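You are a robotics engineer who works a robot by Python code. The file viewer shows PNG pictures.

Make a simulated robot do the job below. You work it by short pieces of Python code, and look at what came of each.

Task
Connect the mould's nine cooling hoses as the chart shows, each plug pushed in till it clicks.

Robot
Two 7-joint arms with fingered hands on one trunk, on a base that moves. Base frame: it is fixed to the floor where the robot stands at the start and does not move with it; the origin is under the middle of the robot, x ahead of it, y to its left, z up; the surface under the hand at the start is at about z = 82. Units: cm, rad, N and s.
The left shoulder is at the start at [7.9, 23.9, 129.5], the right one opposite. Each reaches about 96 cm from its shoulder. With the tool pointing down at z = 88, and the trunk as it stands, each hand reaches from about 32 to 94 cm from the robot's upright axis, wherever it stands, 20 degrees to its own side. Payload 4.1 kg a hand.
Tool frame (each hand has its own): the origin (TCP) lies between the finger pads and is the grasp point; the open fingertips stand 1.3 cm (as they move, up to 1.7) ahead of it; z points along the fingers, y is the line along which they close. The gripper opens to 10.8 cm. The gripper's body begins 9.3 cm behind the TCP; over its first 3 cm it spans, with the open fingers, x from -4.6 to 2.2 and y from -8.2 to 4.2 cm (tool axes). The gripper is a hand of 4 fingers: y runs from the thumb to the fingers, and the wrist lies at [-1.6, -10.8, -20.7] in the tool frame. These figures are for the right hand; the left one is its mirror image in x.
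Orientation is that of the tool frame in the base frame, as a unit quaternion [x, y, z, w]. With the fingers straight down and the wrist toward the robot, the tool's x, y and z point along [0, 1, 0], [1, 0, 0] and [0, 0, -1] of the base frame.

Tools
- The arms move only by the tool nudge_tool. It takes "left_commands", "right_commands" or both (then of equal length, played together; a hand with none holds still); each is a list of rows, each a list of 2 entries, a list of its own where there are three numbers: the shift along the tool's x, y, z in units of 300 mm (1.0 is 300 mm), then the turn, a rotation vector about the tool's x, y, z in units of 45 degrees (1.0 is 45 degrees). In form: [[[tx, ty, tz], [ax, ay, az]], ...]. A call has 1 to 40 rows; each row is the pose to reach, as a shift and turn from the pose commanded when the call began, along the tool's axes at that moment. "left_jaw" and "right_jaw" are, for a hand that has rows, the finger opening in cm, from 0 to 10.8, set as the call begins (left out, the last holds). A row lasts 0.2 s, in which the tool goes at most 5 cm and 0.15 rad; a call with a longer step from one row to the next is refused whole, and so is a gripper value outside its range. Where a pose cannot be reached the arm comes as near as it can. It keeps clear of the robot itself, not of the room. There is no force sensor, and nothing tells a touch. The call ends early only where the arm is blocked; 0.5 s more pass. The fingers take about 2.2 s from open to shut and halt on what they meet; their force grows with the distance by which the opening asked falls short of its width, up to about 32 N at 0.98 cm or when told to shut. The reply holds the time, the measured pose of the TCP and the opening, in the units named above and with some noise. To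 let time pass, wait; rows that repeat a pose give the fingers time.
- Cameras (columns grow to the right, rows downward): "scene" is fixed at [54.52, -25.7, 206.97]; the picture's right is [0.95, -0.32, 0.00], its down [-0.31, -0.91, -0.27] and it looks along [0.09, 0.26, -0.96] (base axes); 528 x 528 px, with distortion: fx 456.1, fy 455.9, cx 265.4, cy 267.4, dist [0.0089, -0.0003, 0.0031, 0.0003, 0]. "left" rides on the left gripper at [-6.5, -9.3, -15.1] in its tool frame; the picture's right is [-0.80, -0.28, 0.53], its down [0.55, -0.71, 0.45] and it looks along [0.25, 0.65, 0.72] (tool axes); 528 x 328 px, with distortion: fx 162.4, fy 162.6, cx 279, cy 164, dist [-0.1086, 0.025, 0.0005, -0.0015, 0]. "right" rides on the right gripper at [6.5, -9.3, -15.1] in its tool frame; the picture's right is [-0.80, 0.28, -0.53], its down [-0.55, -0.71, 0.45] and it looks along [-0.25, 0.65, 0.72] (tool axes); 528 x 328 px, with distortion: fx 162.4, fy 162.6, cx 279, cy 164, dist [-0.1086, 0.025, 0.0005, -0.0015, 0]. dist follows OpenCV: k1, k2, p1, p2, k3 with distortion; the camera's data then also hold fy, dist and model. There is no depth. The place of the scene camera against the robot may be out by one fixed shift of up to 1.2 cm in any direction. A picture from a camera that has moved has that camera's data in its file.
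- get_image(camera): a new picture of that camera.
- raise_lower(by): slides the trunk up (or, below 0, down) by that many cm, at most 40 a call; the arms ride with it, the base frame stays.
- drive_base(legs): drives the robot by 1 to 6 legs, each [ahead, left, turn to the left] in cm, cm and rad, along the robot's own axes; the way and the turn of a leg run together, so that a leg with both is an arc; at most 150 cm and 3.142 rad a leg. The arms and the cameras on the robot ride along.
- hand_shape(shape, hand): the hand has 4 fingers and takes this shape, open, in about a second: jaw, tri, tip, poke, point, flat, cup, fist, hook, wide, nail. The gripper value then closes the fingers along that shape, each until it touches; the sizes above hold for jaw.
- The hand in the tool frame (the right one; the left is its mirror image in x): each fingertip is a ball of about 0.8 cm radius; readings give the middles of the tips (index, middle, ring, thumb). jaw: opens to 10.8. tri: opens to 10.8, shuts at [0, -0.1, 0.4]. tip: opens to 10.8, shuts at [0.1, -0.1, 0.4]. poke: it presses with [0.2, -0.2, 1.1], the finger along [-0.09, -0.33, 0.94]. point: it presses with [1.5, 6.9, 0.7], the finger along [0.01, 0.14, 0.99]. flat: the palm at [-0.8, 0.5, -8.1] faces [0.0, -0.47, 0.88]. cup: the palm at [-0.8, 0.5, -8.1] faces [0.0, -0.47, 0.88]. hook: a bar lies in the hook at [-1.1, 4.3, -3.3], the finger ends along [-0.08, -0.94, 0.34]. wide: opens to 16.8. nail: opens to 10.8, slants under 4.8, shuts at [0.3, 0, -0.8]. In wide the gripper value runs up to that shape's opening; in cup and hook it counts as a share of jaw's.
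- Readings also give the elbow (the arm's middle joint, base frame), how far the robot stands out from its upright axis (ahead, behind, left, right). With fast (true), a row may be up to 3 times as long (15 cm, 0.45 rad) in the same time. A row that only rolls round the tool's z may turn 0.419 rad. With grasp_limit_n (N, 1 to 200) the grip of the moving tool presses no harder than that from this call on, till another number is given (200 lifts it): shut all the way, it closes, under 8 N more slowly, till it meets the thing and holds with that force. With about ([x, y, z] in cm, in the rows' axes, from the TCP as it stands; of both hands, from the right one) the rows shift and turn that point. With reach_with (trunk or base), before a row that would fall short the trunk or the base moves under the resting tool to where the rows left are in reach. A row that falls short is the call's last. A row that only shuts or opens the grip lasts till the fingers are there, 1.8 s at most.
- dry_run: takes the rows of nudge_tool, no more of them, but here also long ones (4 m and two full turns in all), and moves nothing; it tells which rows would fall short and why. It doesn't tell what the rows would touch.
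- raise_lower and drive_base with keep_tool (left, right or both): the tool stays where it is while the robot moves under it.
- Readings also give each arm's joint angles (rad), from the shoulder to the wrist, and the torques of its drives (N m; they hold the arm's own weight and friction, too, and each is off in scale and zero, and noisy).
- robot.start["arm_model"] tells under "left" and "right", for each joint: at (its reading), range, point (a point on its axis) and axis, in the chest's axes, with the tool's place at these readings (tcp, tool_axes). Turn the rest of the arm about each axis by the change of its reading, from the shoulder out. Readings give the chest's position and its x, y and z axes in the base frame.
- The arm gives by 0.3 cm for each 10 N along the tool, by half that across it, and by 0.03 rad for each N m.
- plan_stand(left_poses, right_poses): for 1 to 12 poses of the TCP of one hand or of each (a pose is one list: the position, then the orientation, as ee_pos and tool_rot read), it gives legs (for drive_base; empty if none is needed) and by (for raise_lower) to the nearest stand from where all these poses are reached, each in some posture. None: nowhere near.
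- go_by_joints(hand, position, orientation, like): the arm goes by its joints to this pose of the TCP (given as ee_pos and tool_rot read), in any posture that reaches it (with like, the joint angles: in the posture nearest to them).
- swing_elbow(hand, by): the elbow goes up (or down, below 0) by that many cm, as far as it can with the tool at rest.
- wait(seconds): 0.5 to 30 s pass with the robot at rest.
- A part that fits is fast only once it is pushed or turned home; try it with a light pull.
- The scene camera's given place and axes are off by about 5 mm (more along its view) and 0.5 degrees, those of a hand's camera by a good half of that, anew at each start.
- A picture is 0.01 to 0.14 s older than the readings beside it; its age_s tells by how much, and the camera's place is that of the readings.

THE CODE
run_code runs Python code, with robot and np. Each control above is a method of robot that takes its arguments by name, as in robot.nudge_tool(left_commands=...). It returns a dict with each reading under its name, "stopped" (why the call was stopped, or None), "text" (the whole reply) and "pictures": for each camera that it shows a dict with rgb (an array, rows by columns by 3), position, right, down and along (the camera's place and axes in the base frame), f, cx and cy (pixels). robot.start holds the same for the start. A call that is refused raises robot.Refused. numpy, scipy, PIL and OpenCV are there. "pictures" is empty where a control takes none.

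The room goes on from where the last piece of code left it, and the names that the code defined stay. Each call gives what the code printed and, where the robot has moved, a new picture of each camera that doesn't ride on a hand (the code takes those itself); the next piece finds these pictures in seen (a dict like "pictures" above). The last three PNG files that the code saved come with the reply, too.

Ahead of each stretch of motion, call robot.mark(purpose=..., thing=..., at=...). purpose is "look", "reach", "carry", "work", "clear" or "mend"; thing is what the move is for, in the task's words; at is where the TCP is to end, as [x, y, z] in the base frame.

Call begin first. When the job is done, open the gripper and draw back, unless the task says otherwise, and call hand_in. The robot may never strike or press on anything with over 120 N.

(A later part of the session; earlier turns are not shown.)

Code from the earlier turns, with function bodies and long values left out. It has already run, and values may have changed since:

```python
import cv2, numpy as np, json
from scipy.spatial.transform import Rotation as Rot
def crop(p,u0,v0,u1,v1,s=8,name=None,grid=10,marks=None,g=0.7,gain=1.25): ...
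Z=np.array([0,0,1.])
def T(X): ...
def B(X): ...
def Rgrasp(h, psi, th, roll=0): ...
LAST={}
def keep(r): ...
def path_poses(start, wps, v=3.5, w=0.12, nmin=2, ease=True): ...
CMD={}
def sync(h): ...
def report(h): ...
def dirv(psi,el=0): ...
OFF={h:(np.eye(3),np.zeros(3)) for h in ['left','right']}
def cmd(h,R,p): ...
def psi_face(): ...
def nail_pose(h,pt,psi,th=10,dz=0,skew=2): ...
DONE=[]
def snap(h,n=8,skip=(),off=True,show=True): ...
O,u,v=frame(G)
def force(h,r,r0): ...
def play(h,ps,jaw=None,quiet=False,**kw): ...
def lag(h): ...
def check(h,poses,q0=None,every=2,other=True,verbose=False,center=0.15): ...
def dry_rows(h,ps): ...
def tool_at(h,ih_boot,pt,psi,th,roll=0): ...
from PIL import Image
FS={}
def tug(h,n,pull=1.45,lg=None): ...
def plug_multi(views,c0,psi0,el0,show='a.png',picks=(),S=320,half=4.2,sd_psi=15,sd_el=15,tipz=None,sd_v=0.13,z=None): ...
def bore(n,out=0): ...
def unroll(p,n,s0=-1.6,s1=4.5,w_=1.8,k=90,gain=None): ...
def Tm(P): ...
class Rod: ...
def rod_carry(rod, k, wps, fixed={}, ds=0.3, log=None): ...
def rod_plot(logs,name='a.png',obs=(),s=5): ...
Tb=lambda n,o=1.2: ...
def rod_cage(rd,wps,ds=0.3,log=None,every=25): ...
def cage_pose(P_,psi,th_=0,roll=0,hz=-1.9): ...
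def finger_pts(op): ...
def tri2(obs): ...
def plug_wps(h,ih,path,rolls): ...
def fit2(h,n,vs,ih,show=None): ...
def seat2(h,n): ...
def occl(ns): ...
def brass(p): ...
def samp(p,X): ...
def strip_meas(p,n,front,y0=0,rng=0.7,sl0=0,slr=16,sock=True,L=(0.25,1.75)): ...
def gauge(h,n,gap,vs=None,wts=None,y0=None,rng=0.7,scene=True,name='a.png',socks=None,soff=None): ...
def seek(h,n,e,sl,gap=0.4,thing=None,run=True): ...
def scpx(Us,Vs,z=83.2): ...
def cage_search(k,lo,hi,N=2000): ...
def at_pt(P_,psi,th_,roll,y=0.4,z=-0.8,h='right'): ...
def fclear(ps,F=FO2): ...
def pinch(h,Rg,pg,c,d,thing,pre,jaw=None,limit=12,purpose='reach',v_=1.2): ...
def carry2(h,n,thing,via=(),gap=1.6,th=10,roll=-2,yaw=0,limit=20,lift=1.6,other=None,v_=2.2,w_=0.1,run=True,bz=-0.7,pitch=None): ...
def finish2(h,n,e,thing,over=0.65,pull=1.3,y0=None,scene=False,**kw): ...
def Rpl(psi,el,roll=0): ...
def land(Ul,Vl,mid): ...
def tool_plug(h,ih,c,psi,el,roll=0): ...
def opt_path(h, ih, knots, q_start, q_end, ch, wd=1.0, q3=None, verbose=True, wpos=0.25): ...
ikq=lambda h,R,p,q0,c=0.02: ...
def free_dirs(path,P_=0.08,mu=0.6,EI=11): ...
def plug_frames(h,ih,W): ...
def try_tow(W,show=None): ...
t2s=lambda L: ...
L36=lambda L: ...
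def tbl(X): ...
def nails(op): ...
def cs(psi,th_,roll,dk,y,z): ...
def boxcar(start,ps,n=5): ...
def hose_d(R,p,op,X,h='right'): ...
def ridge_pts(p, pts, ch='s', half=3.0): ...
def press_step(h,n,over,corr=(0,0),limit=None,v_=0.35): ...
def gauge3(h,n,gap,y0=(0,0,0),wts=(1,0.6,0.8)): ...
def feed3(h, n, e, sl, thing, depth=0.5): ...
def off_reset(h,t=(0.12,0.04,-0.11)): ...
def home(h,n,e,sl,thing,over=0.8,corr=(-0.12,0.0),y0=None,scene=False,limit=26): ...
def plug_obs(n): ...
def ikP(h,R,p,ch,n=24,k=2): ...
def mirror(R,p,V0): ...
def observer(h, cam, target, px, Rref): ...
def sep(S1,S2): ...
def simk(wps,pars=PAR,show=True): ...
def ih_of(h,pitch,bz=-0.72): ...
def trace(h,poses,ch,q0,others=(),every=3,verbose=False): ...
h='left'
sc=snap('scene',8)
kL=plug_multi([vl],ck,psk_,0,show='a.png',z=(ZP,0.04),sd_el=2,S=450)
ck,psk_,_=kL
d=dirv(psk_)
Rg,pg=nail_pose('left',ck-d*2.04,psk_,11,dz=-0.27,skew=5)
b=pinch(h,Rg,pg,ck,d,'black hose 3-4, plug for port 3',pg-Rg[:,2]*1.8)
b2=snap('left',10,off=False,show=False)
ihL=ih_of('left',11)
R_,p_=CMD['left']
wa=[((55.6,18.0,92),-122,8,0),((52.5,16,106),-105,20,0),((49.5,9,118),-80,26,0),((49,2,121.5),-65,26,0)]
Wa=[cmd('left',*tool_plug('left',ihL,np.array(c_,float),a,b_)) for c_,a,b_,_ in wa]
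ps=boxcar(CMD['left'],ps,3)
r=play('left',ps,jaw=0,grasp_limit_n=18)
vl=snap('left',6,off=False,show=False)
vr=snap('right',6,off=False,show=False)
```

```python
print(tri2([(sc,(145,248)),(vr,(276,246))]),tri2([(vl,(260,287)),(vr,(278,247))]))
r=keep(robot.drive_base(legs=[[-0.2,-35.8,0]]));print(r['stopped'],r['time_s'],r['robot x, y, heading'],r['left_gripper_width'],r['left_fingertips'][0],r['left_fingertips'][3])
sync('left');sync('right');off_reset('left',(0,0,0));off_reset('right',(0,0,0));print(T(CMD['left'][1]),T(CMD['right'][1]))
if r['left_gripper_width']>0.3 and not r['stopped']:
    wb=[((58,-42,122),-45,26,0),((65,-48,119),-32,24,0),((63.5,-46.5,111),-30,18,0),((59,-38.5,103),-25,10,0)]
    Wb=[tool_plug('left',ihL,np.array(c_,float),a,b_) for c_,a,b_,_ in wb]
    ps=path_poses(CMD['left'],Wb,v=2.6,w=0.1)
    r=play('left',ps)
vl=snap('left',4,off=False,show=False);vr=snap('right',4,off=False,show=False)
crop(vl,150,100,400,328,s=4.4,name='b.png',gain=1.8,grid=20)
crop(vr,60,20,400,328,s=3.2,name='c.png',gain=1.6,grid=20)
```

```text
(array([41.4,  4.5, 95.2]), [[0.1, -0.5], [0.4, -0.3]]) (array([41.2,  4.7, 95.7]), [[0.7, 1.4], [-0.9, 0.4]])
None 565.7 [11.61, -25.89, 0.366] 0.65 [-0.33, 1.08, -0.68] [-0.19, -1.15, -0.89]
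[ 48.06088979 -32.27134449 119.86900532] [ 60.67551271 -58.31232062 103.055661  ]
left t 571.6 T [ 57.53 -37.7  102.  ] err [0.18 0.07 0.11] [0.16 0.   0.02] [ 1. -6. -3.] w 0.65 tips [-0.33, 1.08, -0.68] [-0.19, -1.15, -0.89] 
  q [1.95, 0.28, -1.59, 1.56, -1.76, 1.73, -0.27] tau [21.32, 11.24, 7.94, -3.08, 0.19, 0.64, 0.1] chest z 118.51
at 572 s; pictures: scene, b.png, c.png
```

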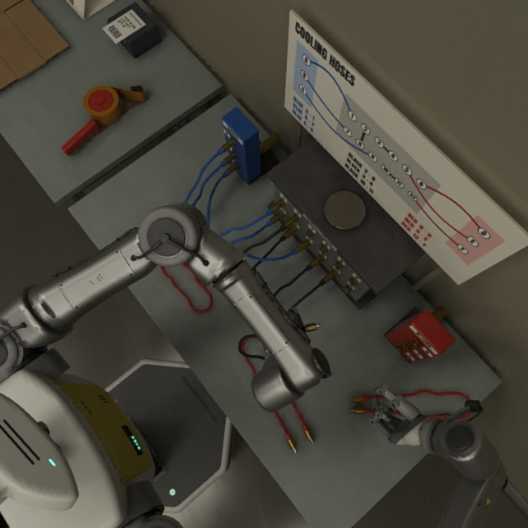

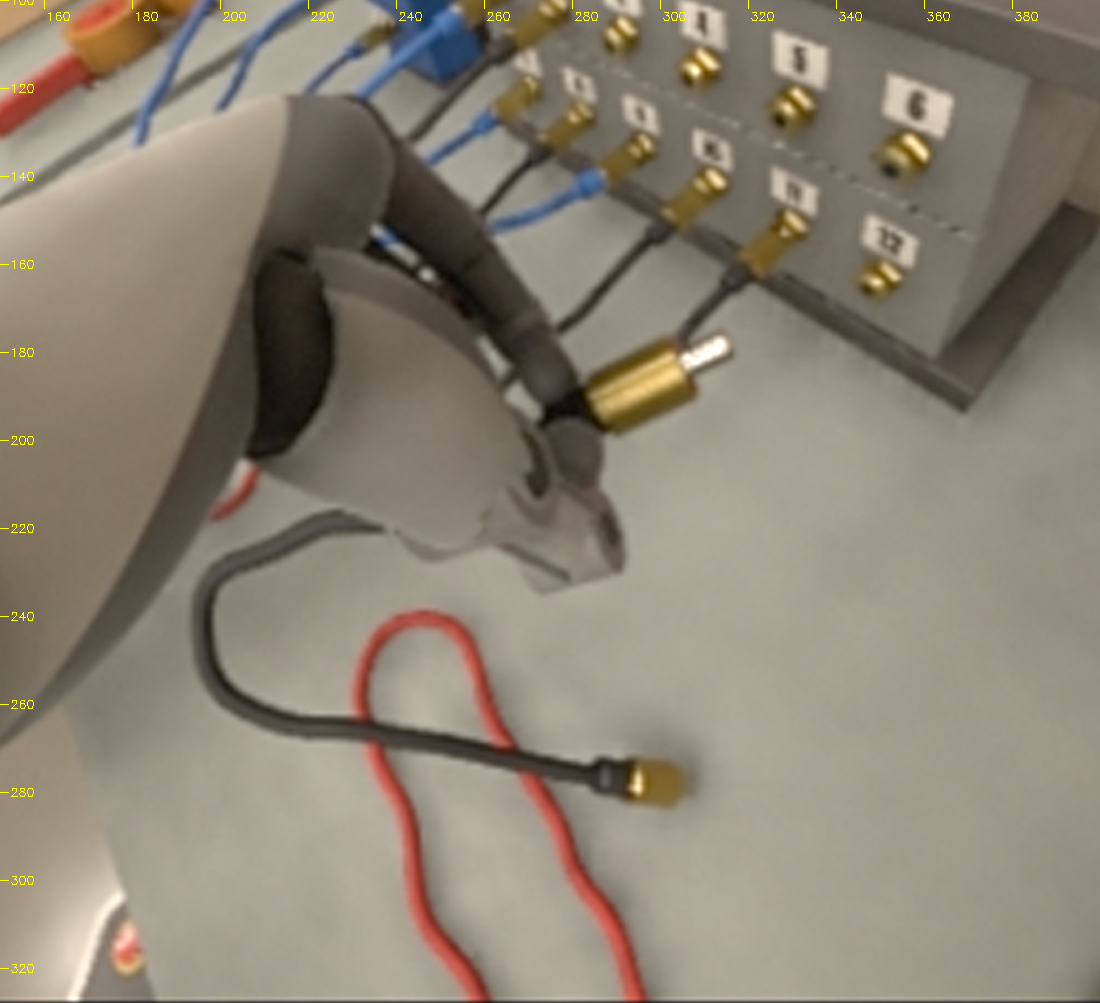

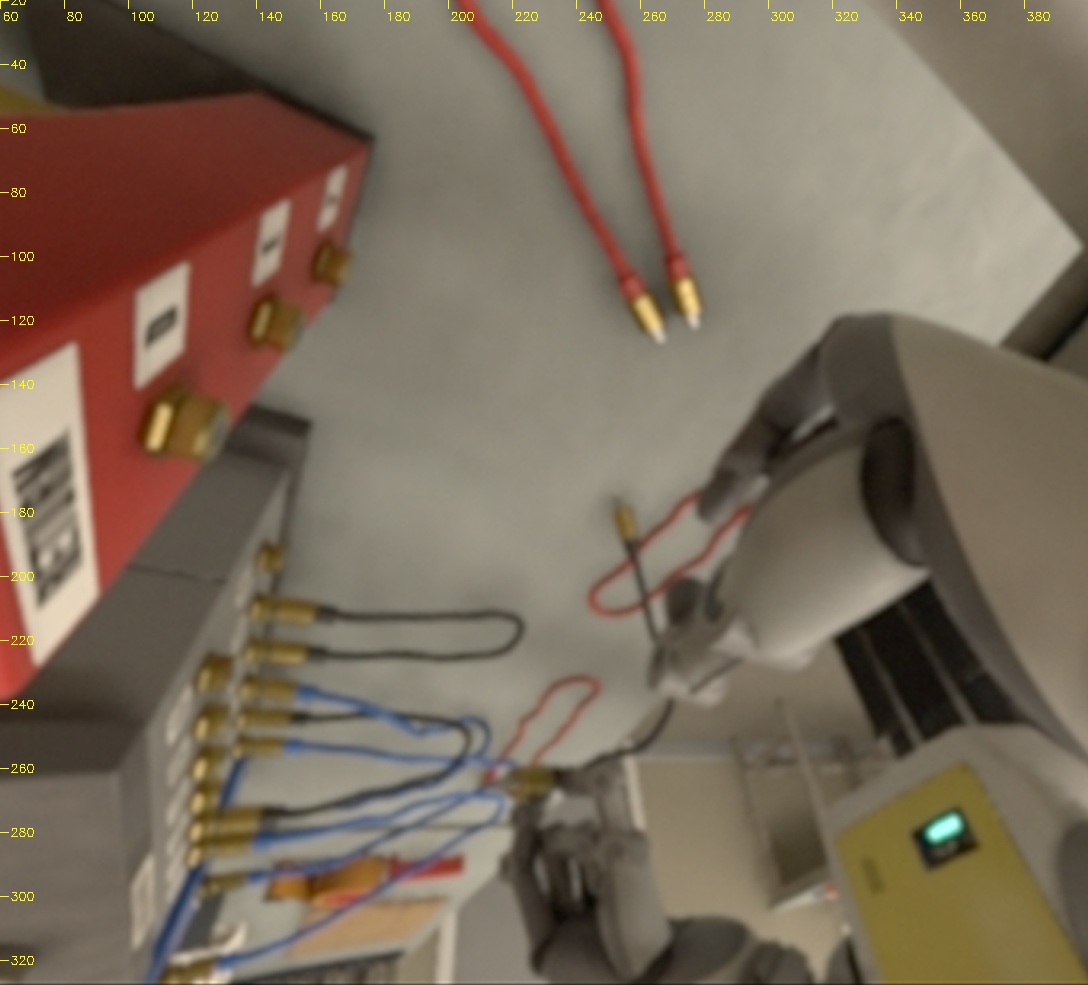

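```python
vl=snap('left',8);vr=snap('right',8);sc=snap('scene',6)
Rt,t=vl['tool'];c0=tri2([(vl,(295,189)),(vr,(227,264.5)),(sc,(310.5,328))]);print(c0)
cH=plug_multi([vl,vr,sc],B(c0[0]),-20,15,show='a.png',S=400)
dH=dirv(cH[1],cH[2]);print('boot in hand',(Rt.T@(cH[0]-dH*1.95-t)).round(2),'dir',(Rt.T@dH).round(2),'pitch',np.degrees(np.arcsin((Rt.T@dH)[2])).round(1))
print('free',tri2([(vl,(299,278)),(vr,(255,183))]),tri2([(vl,(288.5,276.5)),(vr,(256.5,189))]),LAST['time_s'])
```

```text
left edges 124 0 mad 0.08 corr [-0.07 -0.12 -0.09] [-1.   5.1 -0.8] bias [0.21 0.  ]
  off [0.23 0.04 0.25] [-2.8 -8.4 -5.1]
  right edges 20 14 mad 0.1 corr [-0.37  0.2   0.15] [-0.7 -0.5 -3.3] bias [ 0.5 -0.2]
  off [0.08 0.33 0.04] [ 2.5 -1.1  1.8]
(array([ 59.3, -38.7, 103.3]), [[0.8, 0.1], [-0.2, 0.2], [-0.4, 0.1]])
plug [ 5.9440e+01 -3.8620e+01  1.0328e+02 -2.5970e+01  1.0530e+01 -8.0000e-02] [22, 18, 22] boot [ 57.72 -37.78 102.92] tip z 103.73 offs [-0.02 -0.02 -0.06  0.02  0.01 -0.06]
boot in hand [-0.41 -0.02 -0.63] dir [-0.98 -0.01  0.19] pitch 11.0
free (array([ 52.9, -42.8,  84.2]), [[0.0, -0.1], [0.0, -0.0]]) (array([ 51.7, -41.4,  84.8]), [[0.0, -0.3], [0.2, -0.0]]) 571.6
at 572 s; pictures: a.png
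```

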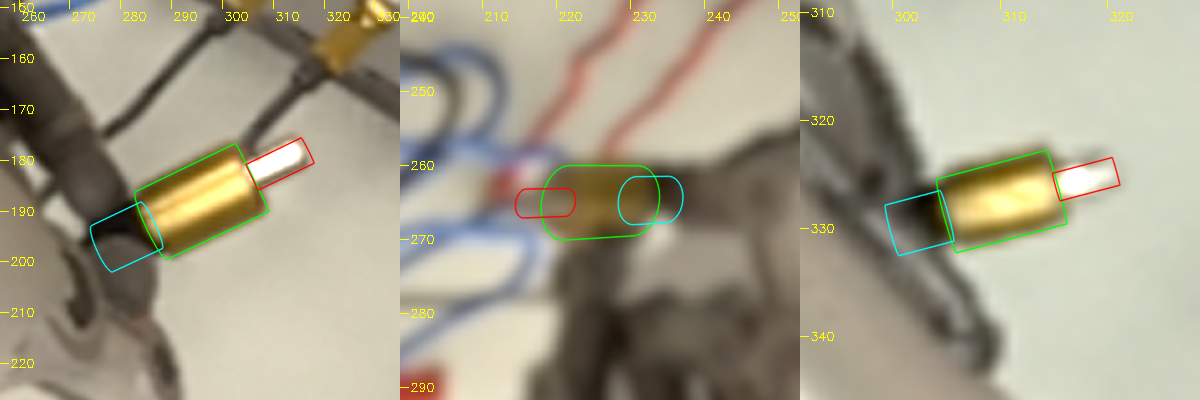

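```python
h='left';Rn,pn=tool_at(h,np.array([-0.41,0,-0.63]),T(bore(3,1.6+4.4)),psi_face()+0.5,11.5,0)
ps=path_poses(CMD[h],[cmd(h,Rgrasp(h,-12,16),B([60.5,-28.5,99.3])),cmd(h,Rgrasp(h,-3,12.5),B([66,-21.7,97.3])),cmd(h,Rn,pn)],v=2.2,w=0.1);check(h,ps)
robot.mark(purpose='carry',thing='black hose 3-4, plug for port 3',at=pn.round(1).tolist())
play(h,ps)
e,sl=gauge3(h,3,1.6,wts=(1,0.9,0.5))
vl,vr,sc=gauge.vs
crop(vl,150,100,400,328,s=4.4,name='b.png',gain=1.8,grid=20)
crop(vr,100,140,300,328,s=5.5,name='c.png',gain=1.7,grid=20)
```

```text
rows 13 margin 0.3 ik err 0.0 q end [1.85, 0.46, -1.92, 1.22, -1.52, 1.61, -0.46]
   [(2.2, ('dip', 'h_k2'), 12), (2.2, ('mid', 'h_k2'), 12), (2.8, ('pip', 'h_k2'), 12), (3.2, ('ring', 'h_k2'), 12), (5.4, ('thumbIP', 's4'), 12), (6.3, ('thenar', 's4'), 12), (6.4, ('mcp', 'p2'), 12)]
left t 574.7 T [ 68.85 -20.07  96.35] err [ 0.11 -0.07 -0.09] [ 0.04 -0.08 -0.04] [1. 0. 1.] w 0.66 tips [-0.33, 1.08, -0.68] [-0.19, -1.15, -0.89] 
  q [1.78, 0.48, -1.77, 1.23, -1.63, 1.71, -0.45] tau [26.47, 10.14, 7.08, -3.02, 0.17, 0.47, 0.18] chest z 118.5
  off [ 0.22 -0.01  0.11] [ 0.4  0.4 -1.7]
   left [0.86 0.52] sock 0.0 [0.34 0.34] | front 2.92 y -0.13 slope 0 tip -0.13 [0.45 0.34]
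   right [0.33 0.94] sock -0.02 [-0.07  0.13] | front 2.92 y -0.19 slope 2 tip -0.14 [0.16 0.21]
   scene [0.98 0.21] sock -0.6 [0.   0.01] | front 3.4 y 0.49 slope 1 tip 0.51 [0. 0.]
  GAUGE tip gap,left,up [ 1.56  0.18 -0.28] heading,el [-0.8  2.2] resid [ 0.13 -0.06 -0.4 ] w 0.66
at 575 s; pictures: scene, a.png, b.png, c.png
```

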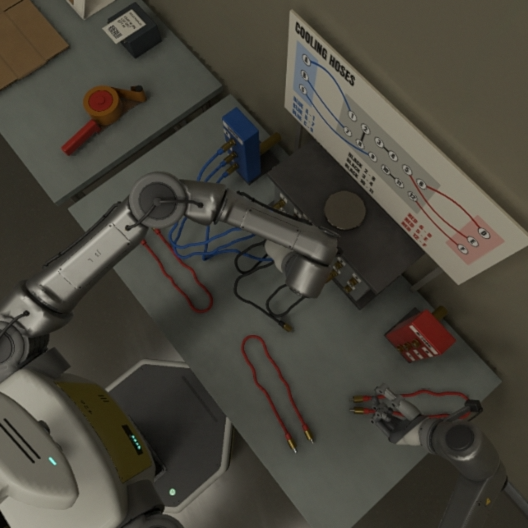

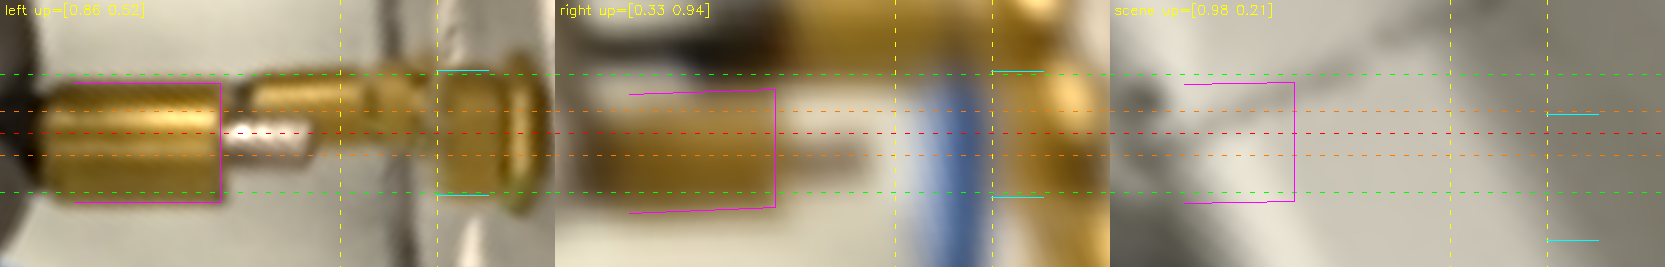

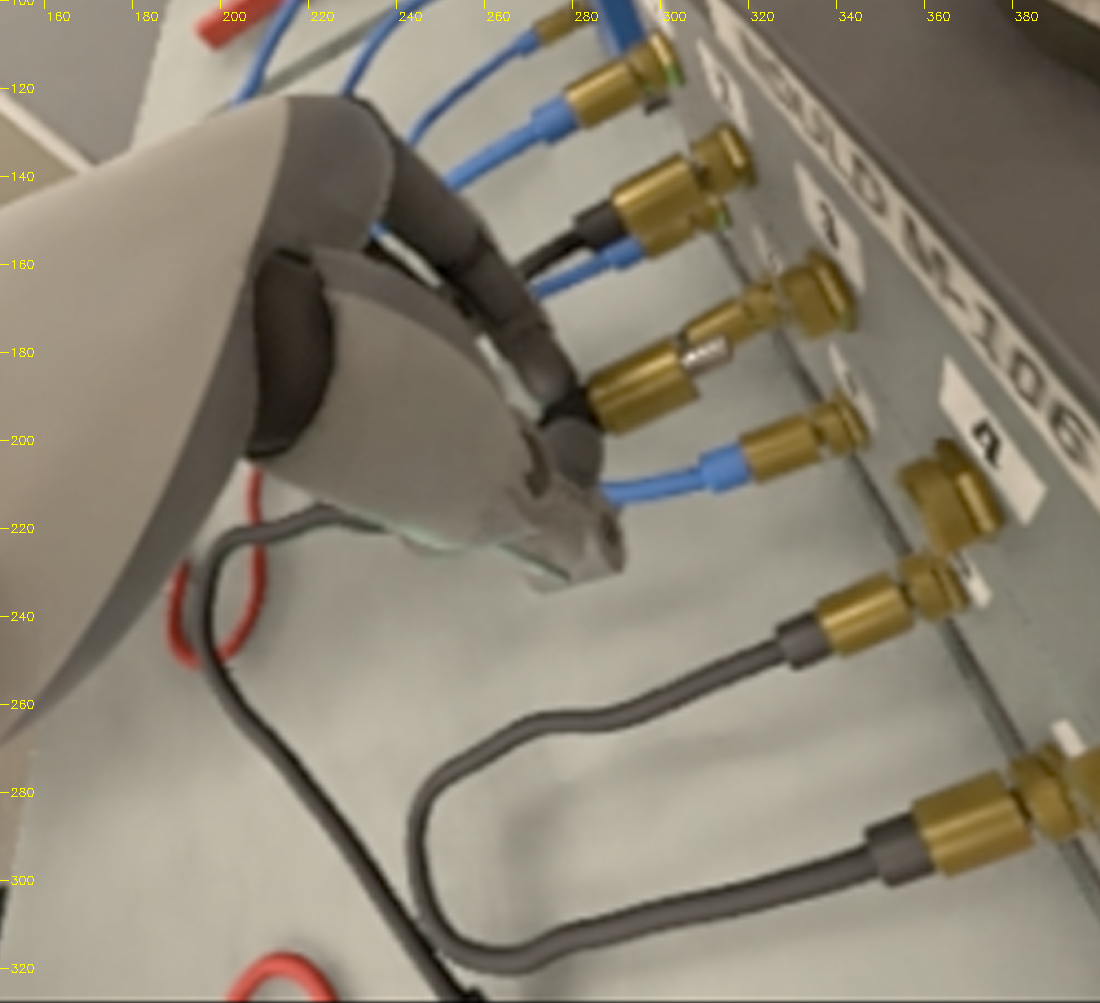

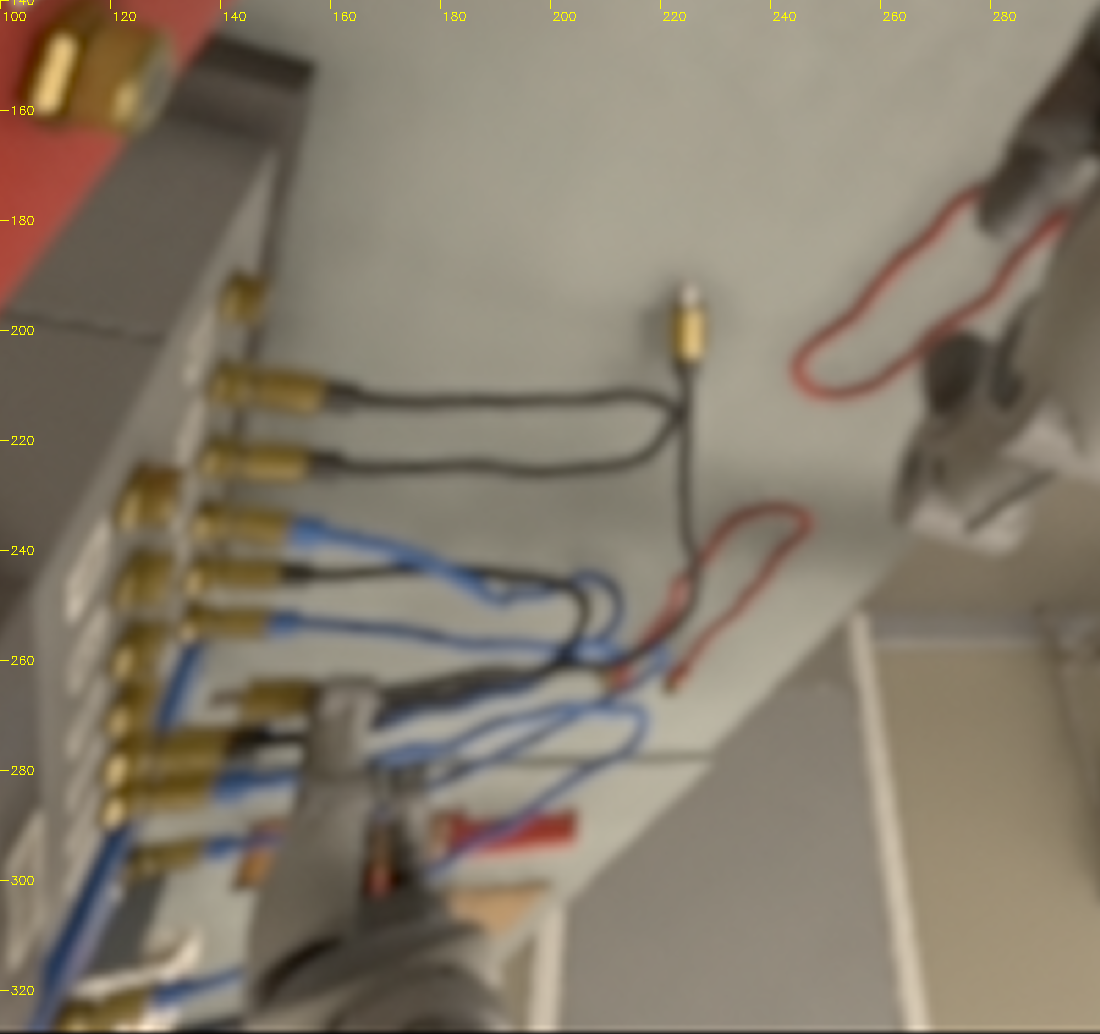

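```python
seek(h,3,np.array([1.58,0.03,-0.29]),np.array([-0.3,0.8]))
def gauge2(h,n,gap,y0=(0,0),rng=0.35,socks=(True,False),**kw):
    oh='left' if h=='right' else 'right';vs=[snap(h,n=12,show=False),snap(oh,n=14,off=False,show=False)]
    o=gauge(h,n,gap,vs=vs,y0=list(y0),rng=rng,socks=list(socks),**kw)
    Image.fromarray(np.hstack([unroll(p,n,s1=gap+4.6,k=120) for p in vs])).save('b.png');return o
e,sl=gauge2(h,3,0.4)
```

```text
seat clear [(1.39, 'mid', 'p2'), (1.69, 'dip', 'p2'), (2.19, 'thumbIP', 's4')] (0.32, [(1.4, ('mid', 'p2')), (1.7, ('dip', 'p2'))])
  off [ 0.18 -0.01  0.18] [ 0.3 -3.1 -6.7]
   left [0.86 0.51] sock 0.0 [0.25 0.36] | front 1.76 y 0.03 slope 1 tip 0.05 [0.45 0.33]
   right [0.33 0.94] sock 0.0 [-0.05  0.11] | front 1.62 y 0.17 slope -1 tip 0.15 [0.06 0.22]
  GAUGE tip gap,left,up [ 0.48 -0.04  0.17] heading,el [ 2.3 -1.9] resid [ 0. -0.] w 0.66
at 577 s; pictures: scene, a.png, b.png
```

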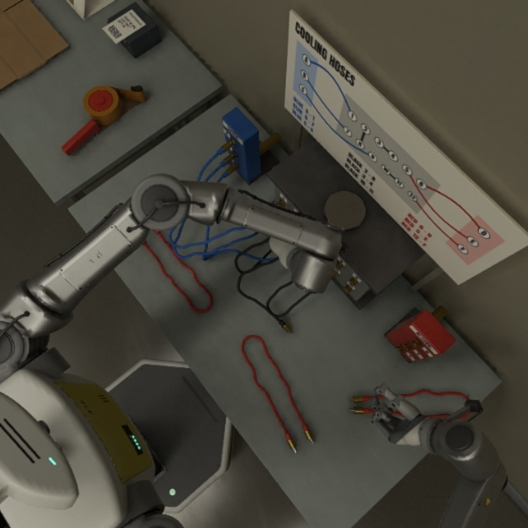

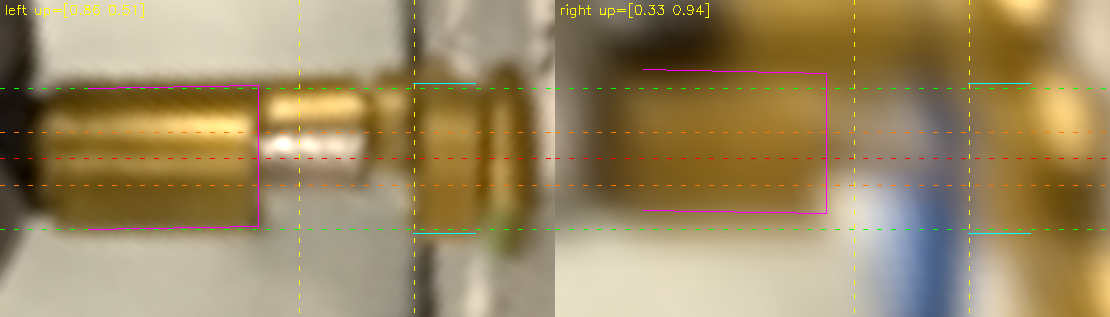

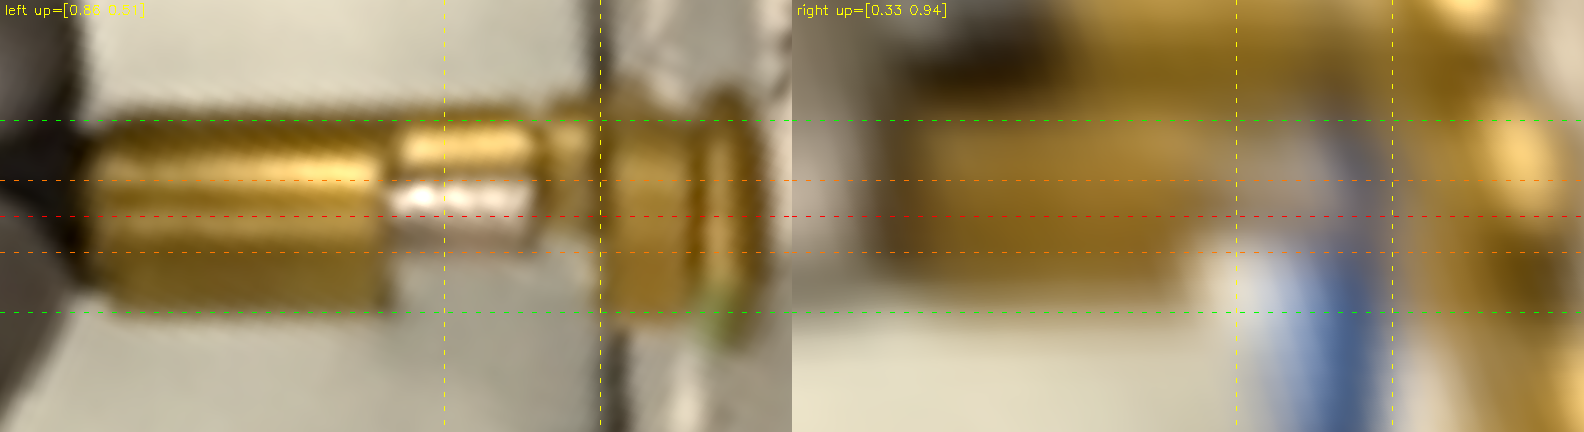

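```python
ok=home(h,3,np.array([0.47,0.0,0.07]),np.array([0.8,0.0]),'black hose 3-4, plug into port 3');print(ok,DONE)
```

```text
feed F [11.6 -0.6  0.6] lag [-0.37  0.01  0.12] w 0.65
front 1.33 y 0.09 slope 0.0
HALT: not sure it entered
False [11, 10, 8, 9, 2, 'C', 'B', 7, 1, 'A']
at 578 s; pictures: scene, a.png
```

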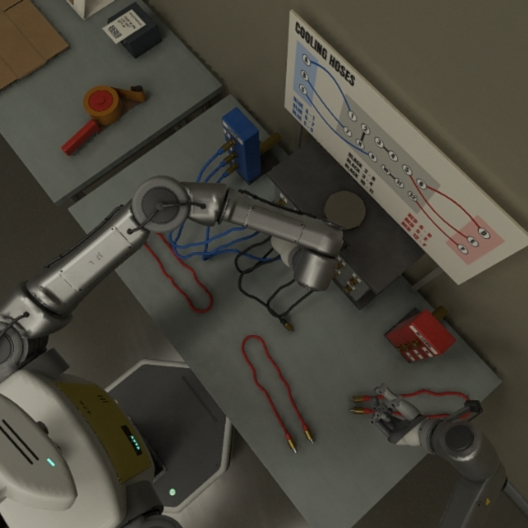

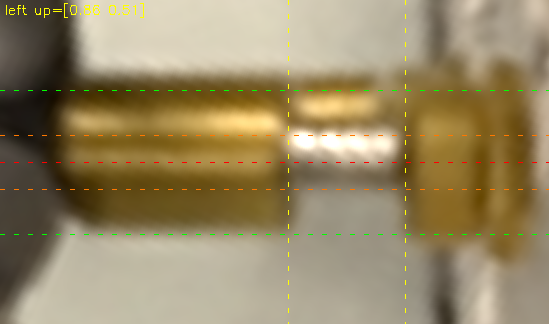

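```python
e,sl=gauge2(h,3,0.0,y0=(0.1,0.15));print(lag(h))
```

```text
off [-0.16  0.01  0.25] [ 0.3  0.2 -7.1]
   left [0.86 0.51] sock -0.02 [0.25 0.34] | front 1.32 y 0.09 slope -1 tip 0.07 [0.43 0.32]
   right [0.33 0.94] sock 0.0 [-0.03  0.14] | front 1.26 y 0.18 slope 1 tip 0.2 [0.01 0.21]
  GAUGE tip gap,left,up [ 0.02 -0.06  0.24] heading,el [-2.3  1.9] resid [-0.  0.] w 0.65
[-0.20145055 -0.03445844  0.14465398]
at 578 s; pictures: a.png, b.png
```

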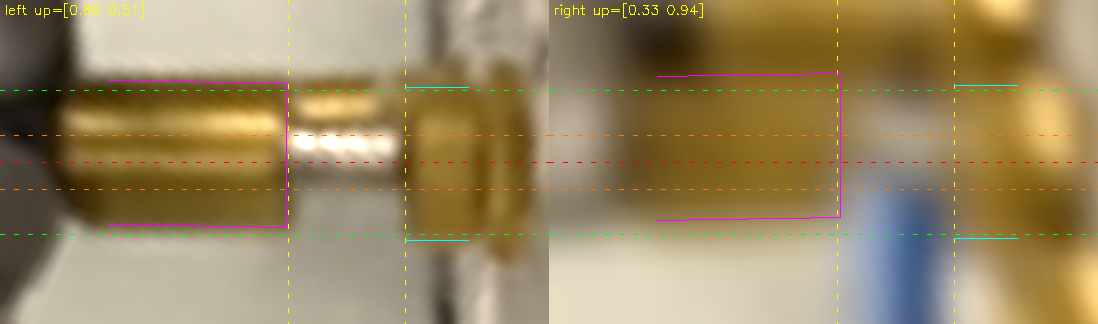

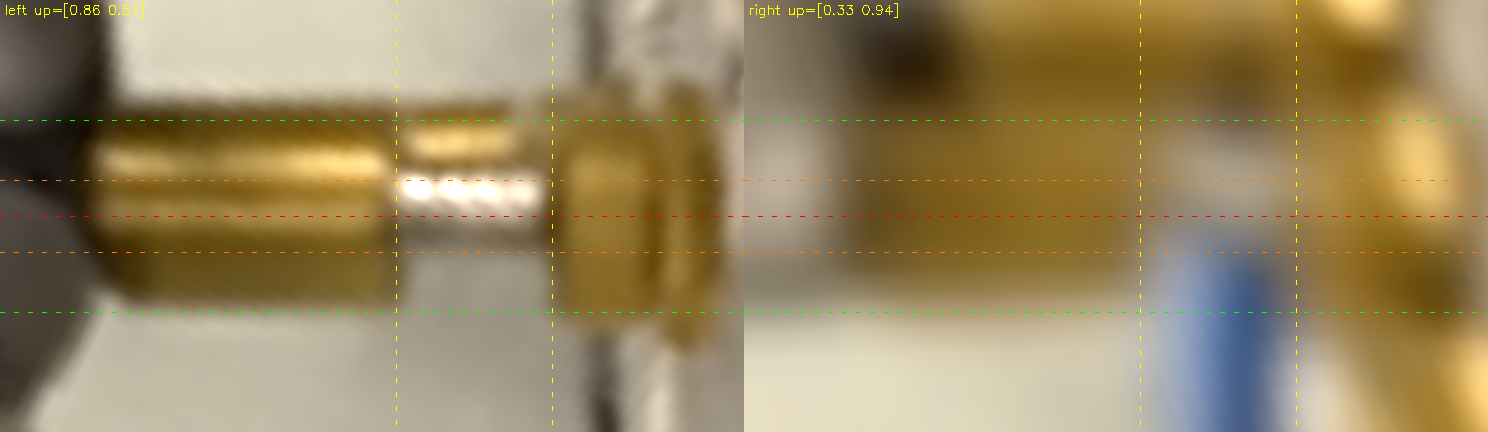

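```python
R_=FS['R'];m=FS['mouth']-Z*0.18+v*0.03;FS['mouth']=m
r=play(h,[(R_,m+u*0.1+Z*0.15),(R_,m-u*0.2-Z*0.05),(R_,m-u*0.2-Z*0.03),(R_,m),(R_,m+u*0.25),(R_,m+u*0.5)],quiet=True);F=force(h,r,FS['r0']);print(F,(lag(h)-FS['l0']).round(2))
a=snap(h,n=8,show=False,off=False);g=strip_meas(a,3,0.95,0,0.35,sock=True);print('front',round(g['front'],2),'y',round(g['y']-g['so'],2),'slope',g['sl'])
def push_home(h,n,over=0.8,corr=(-0.12,0.0),limit=26):
    sx=1 if h=='right' else -1;cr=(corr[0]*sx,corr[1])
    a1,F,lg=press_step(h,n,over,corr=cr,limit=limit,v_=0.33);short=-lg[0]-over;print('short of seat',round(short,2))
    oh='left' if h=='right' else 'right';FS['seat']=a1;FS['over']=over
    if short>0.17 or F[0]<12:
        Image.fromarray(np.hstack([unroll(p,n) for p in (a1,snap(oh,n=8,off=False,show=False))])).save('a.png');print('HALT after press');return False
    ok=tug(h,n,over+0.62);seat2(h,n);return ok
if F[0]<6.5 and g['front']<1.12: print(push_home(h,3),DONE)
else: Image.fromarray(unroll(a,3)).save('a.png')
```

```text
[ 6.9 -0.4 -1. ] [-0.3  -0.    0.11]
front 1.31 y -0.07 slope 2.0
at 580 s; pictures: scene, a.png
```

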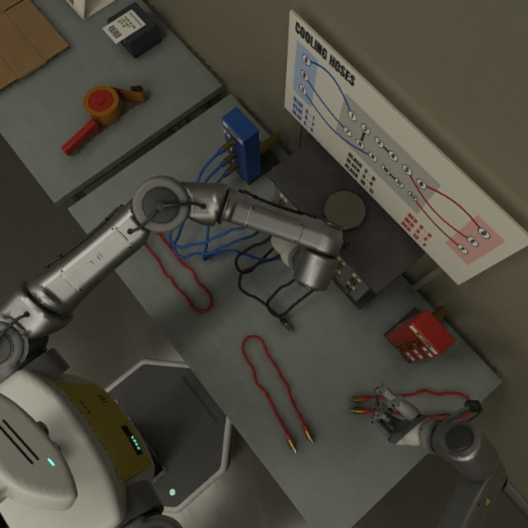

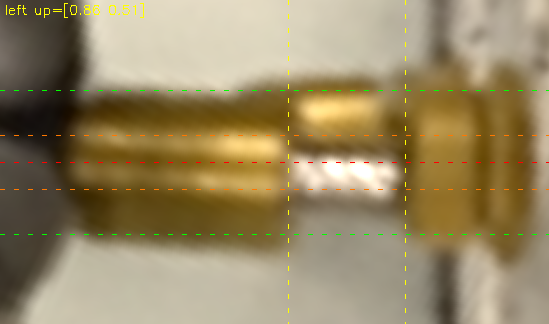

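```python
e,sl=gauge2(h,3,0.0,y0=(-0.15,-0.15));print(lag(h));report(h)
crop(gauge.vs[0],260,160,350,215,s=12,name='c.png',gain=1.8)
```

```text
off [-0.1   0.04  0.25] [-0.9  0.7 -8.4]
   left [0.86 0.51] sock 0.0 [0.27 0.34] | front 1.32 y -0.14 slope -2 tip -0.19 [0.4  0.31]
   right [0.33 0.94] sock 0.0 [-0.06  0.15] | front 1.3 y -0.08 slope 1 tip -0.06 [0.   0.21]
  GAUGE tip gap,left,up [ 0.02 -0.23  0.02] heading,el [-3.7  2.4] resid [-0. -0.] w 0.62
[-0.13387138 -0.04626249  0.13468262]
left t 579.7 T [ 70.78 -19.99  96.66] err [-0.1  -0.02  0.11] [-0.16 -0.07  0.16] [ 1.  1. -6.] w 0.62 tips [-0.33, 1.08, -0.68] [-0.19, -1.15, -0.89] 
  q [1.78, 0.45, -1.77, 1.14, -1.64, 1.71, -0.53] tau [26.95, 10.95, 6.75, -5.34, -1.03, -0.47, 0.31] chest z 118.59
at 580 s; pictures: a.png, b.png, c.png
```

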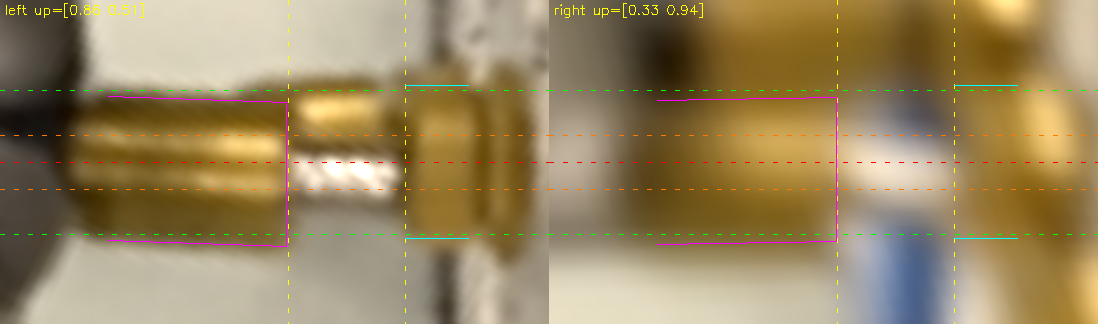

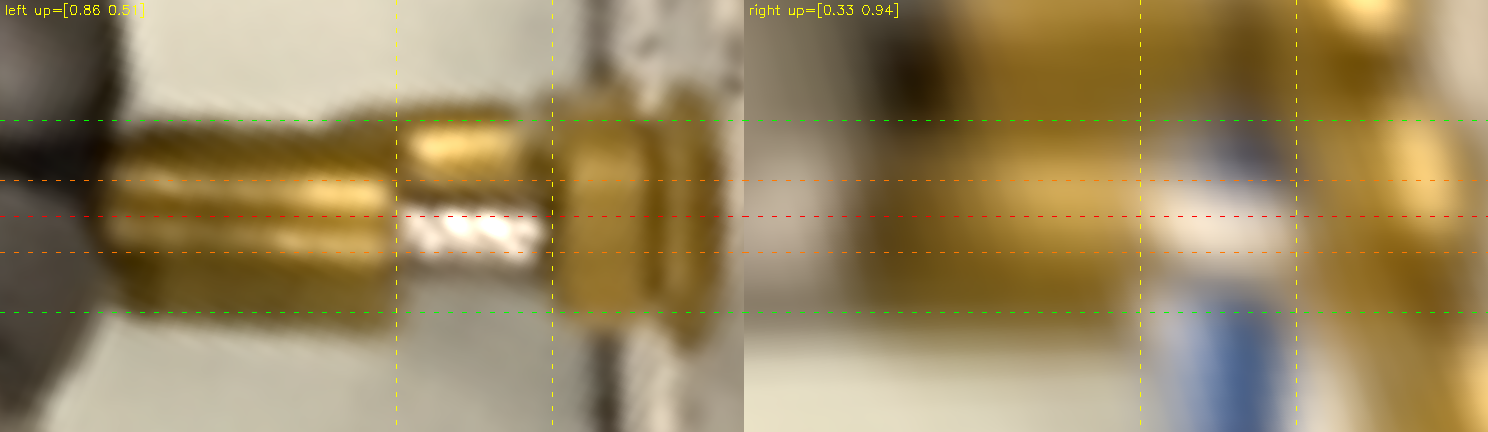

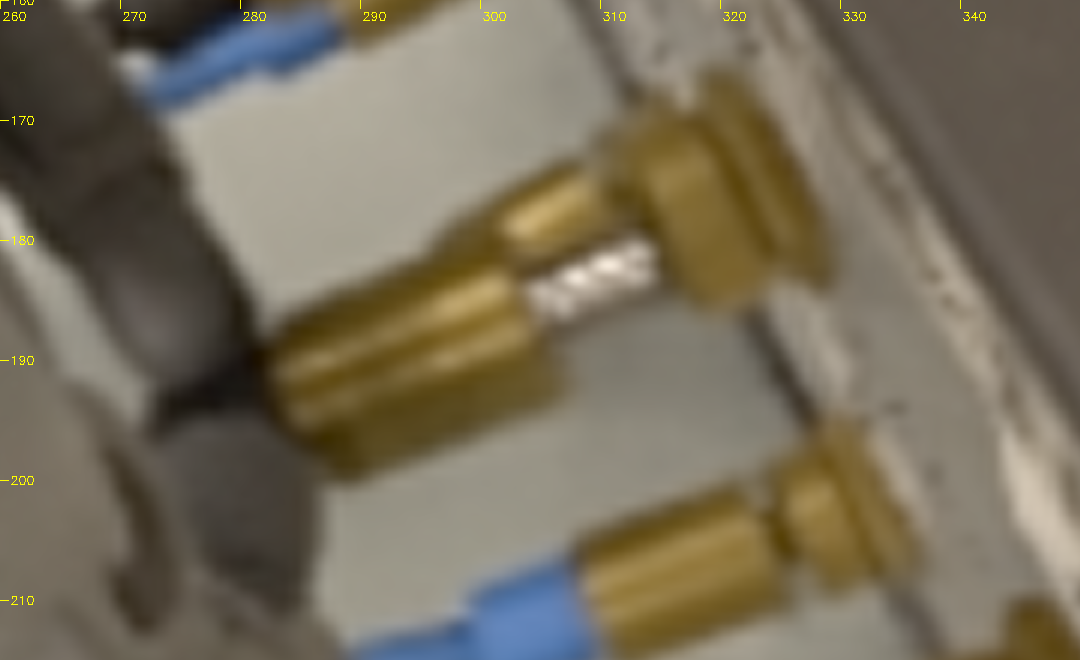

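```python
R_,p_=CMD[h];pa=p_-u*0.55
tip=bore(3,0.0)-OFF[h][1];Rr=Rot.from_rotvec(Z*np.radians(4.0)+v*np.radians(1.0)).as_matrix()
pb=p_-u*0.33;pn=tip+Rr@(pb-tip)+v*0.2+Z*0.08-u*0.38
play(h,[(R_,pa),(Rr@R_,pn),(Rr@R_,pn)],quiet=True)
e,sl=gauge2(h,3,0.35,y0=(0,0))
```

```text
off [ 0.15 -0.08  0.32] [-0.3 -0.5 -1.7]
   left [0.87 0.5 ] sock 0.06 [0.29 0.31] | front 1.73 y -0.15 slope 0 tip -0.15 [0.43 0.34]
   right [0.33 0.94] sock 0.0 [-0.07  0.12] | front 1.73 y -0.01 slope -3 tip -0.08 [0.04 0.22]
  GAUGE tip gap,left,up [ 0.43 -0.16 -0.03] heading,el [ 2.3 -4. ] resid [-0. -0.] w 0.62
at 581 s; pictures: scene, a.png, b.png
```

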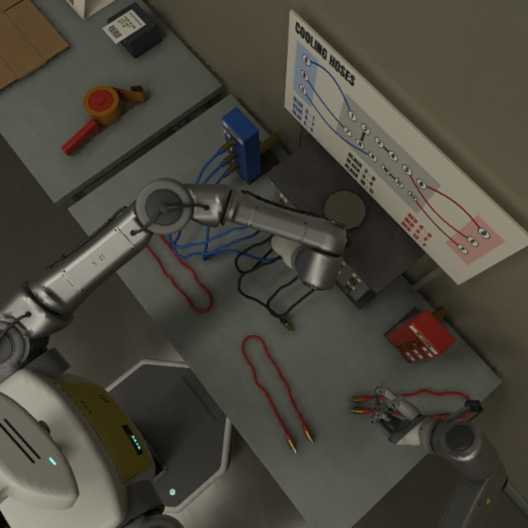

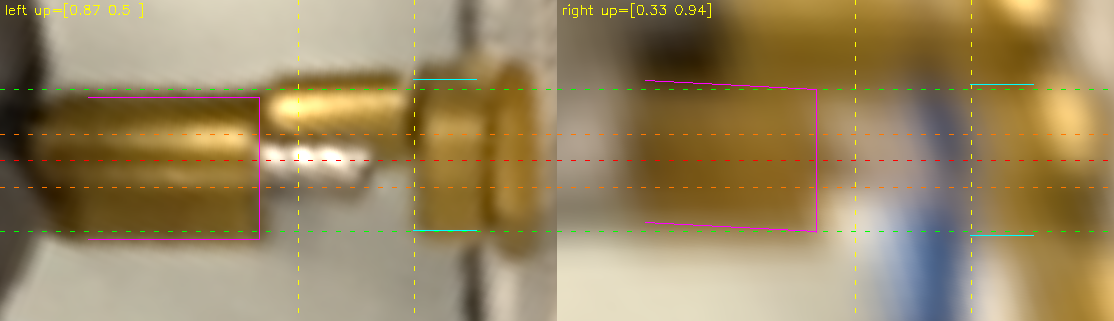

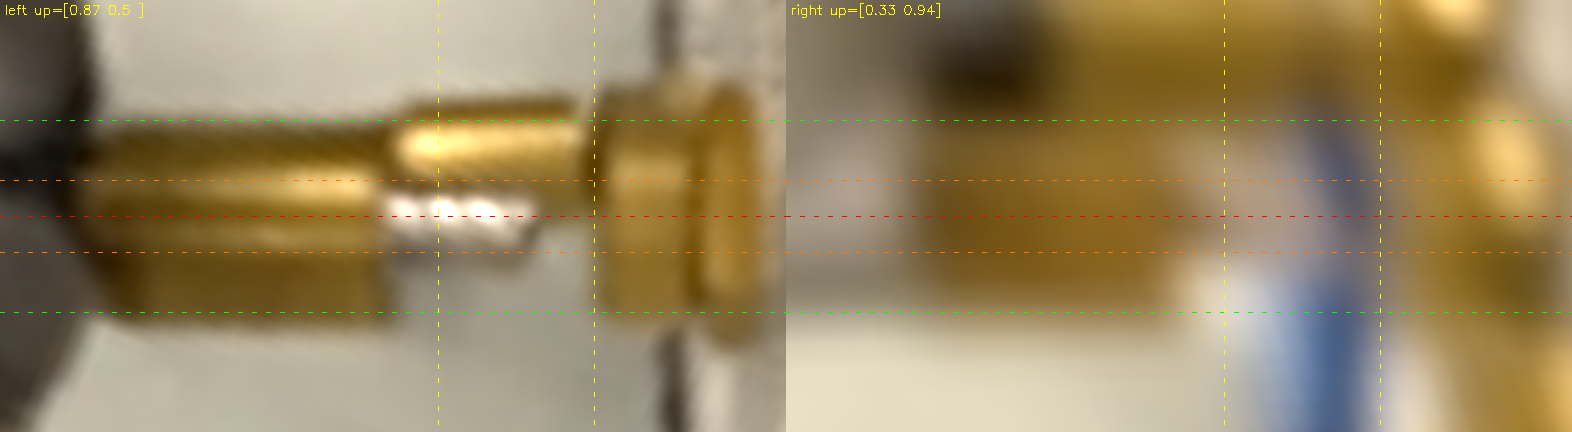

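```python
R_,p_=CMD[h];p0=p_+v*0.15
play(h,[(R_,p0+u*0.12+v*0.03),(R_,p0+u*0.25)],quiet=True)
e,sl=gauge2(h,3,0.18,y0=(0,0),socks=(False,False))
if abs(gauge.M[0]['tip'])<0.07 and abs(gauge.M[1]['y'])<0.12:
    print(home(h,3,np.array([e[0],0,0]),np.zeros(2),'black hose 3-4, plug into port 3'),DONE)
```

```text
off [0.16 0.05 0.33] [-0.6 -1.6 -2.7]
   left [0.87 0.49] sock 0.0 [0.21 0.32] | front 1.42 y 0.15 slope 0 tip 0.15 [0.43 0.35]
   right [0.33 0.94] sock 0.0 [-0.04  0.12] | front 1.44 y 0.09 slope -2 tip 0.04 [0.02 0.2 ]
  GAUGE tip gap,left,up [ 0.12  0.18 -0.02] heading,el [ 1.5 -2.6] resid [-0. -0.] w 0.62
at 582 s; pictures: scene, a.png, b.png
```

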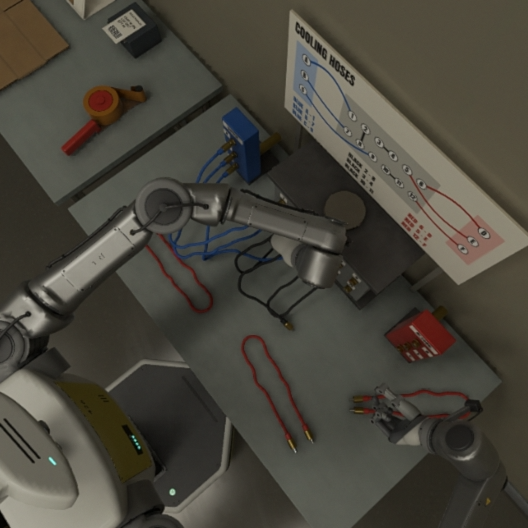

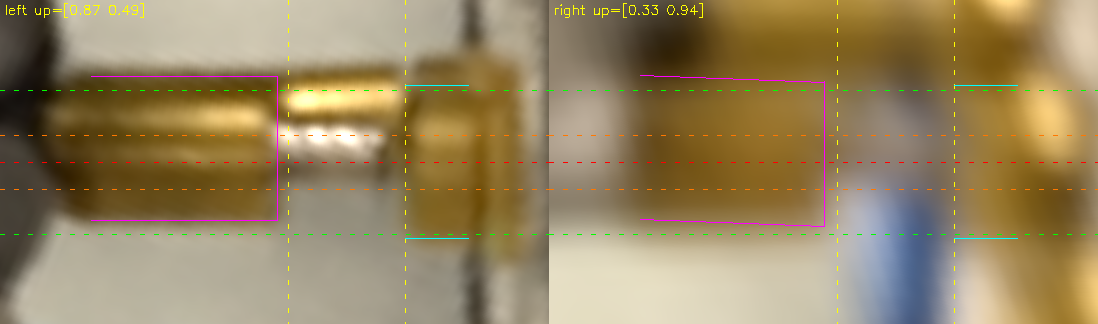

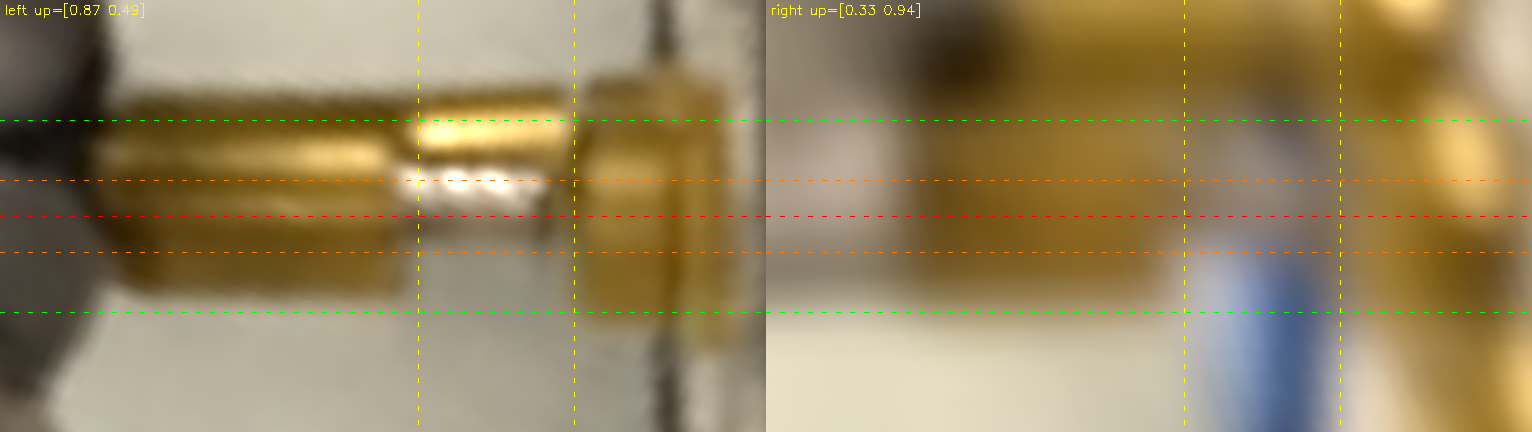

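```python
R_,p_=CMD[h];p0=p_-v*0.16
play(h,[(R_,p0),(R_,p0+u*0.04)],quiet=True)
e,sl=gauge2(h,3,0.1,y0=(0,0),socks=(False,False))
if abs(gauge.M[0]['tip'])<0.085 and abs(gauge.M[1]['y'])<0.12:
    print(home(h,3,np.array([e[0],0,0]),np.zeros(2),'black hose 3-4, plug into port 3'),DONE)
```

```text
off [0.09 0.01 0.3 ] [-0.3 -1.6 -1.3]
   left [0.87 0.5 ] sock 0.0 [0.29 0.35] | front 1.48 y -0.05 slope 0 tip -0.05 [0.43 0.35]
   right [0.33 0.94] sock 0.0 [-0.05  0.15] | front 1.42 y 0.03 slope -2 tip -0.02 [0.02 0.22]
  GAUGE tip gap,left,up [ 0.18 -0.06  0.01] heading,el [ 1.5 -2.7] resid [-0. -0.] w 0.62
feed F [12.9 -0.3  0.2] lag [-0.38 -0.02 -0.02] w 0.63
front 1.19 y -0.03 slope 1.0
HALT: not sure it entered
False [11, 10, 8, 9, 2, 'C', 'B', 7, 1, 'A']
at 584 s; pictures: scene, b.png, a.png
```

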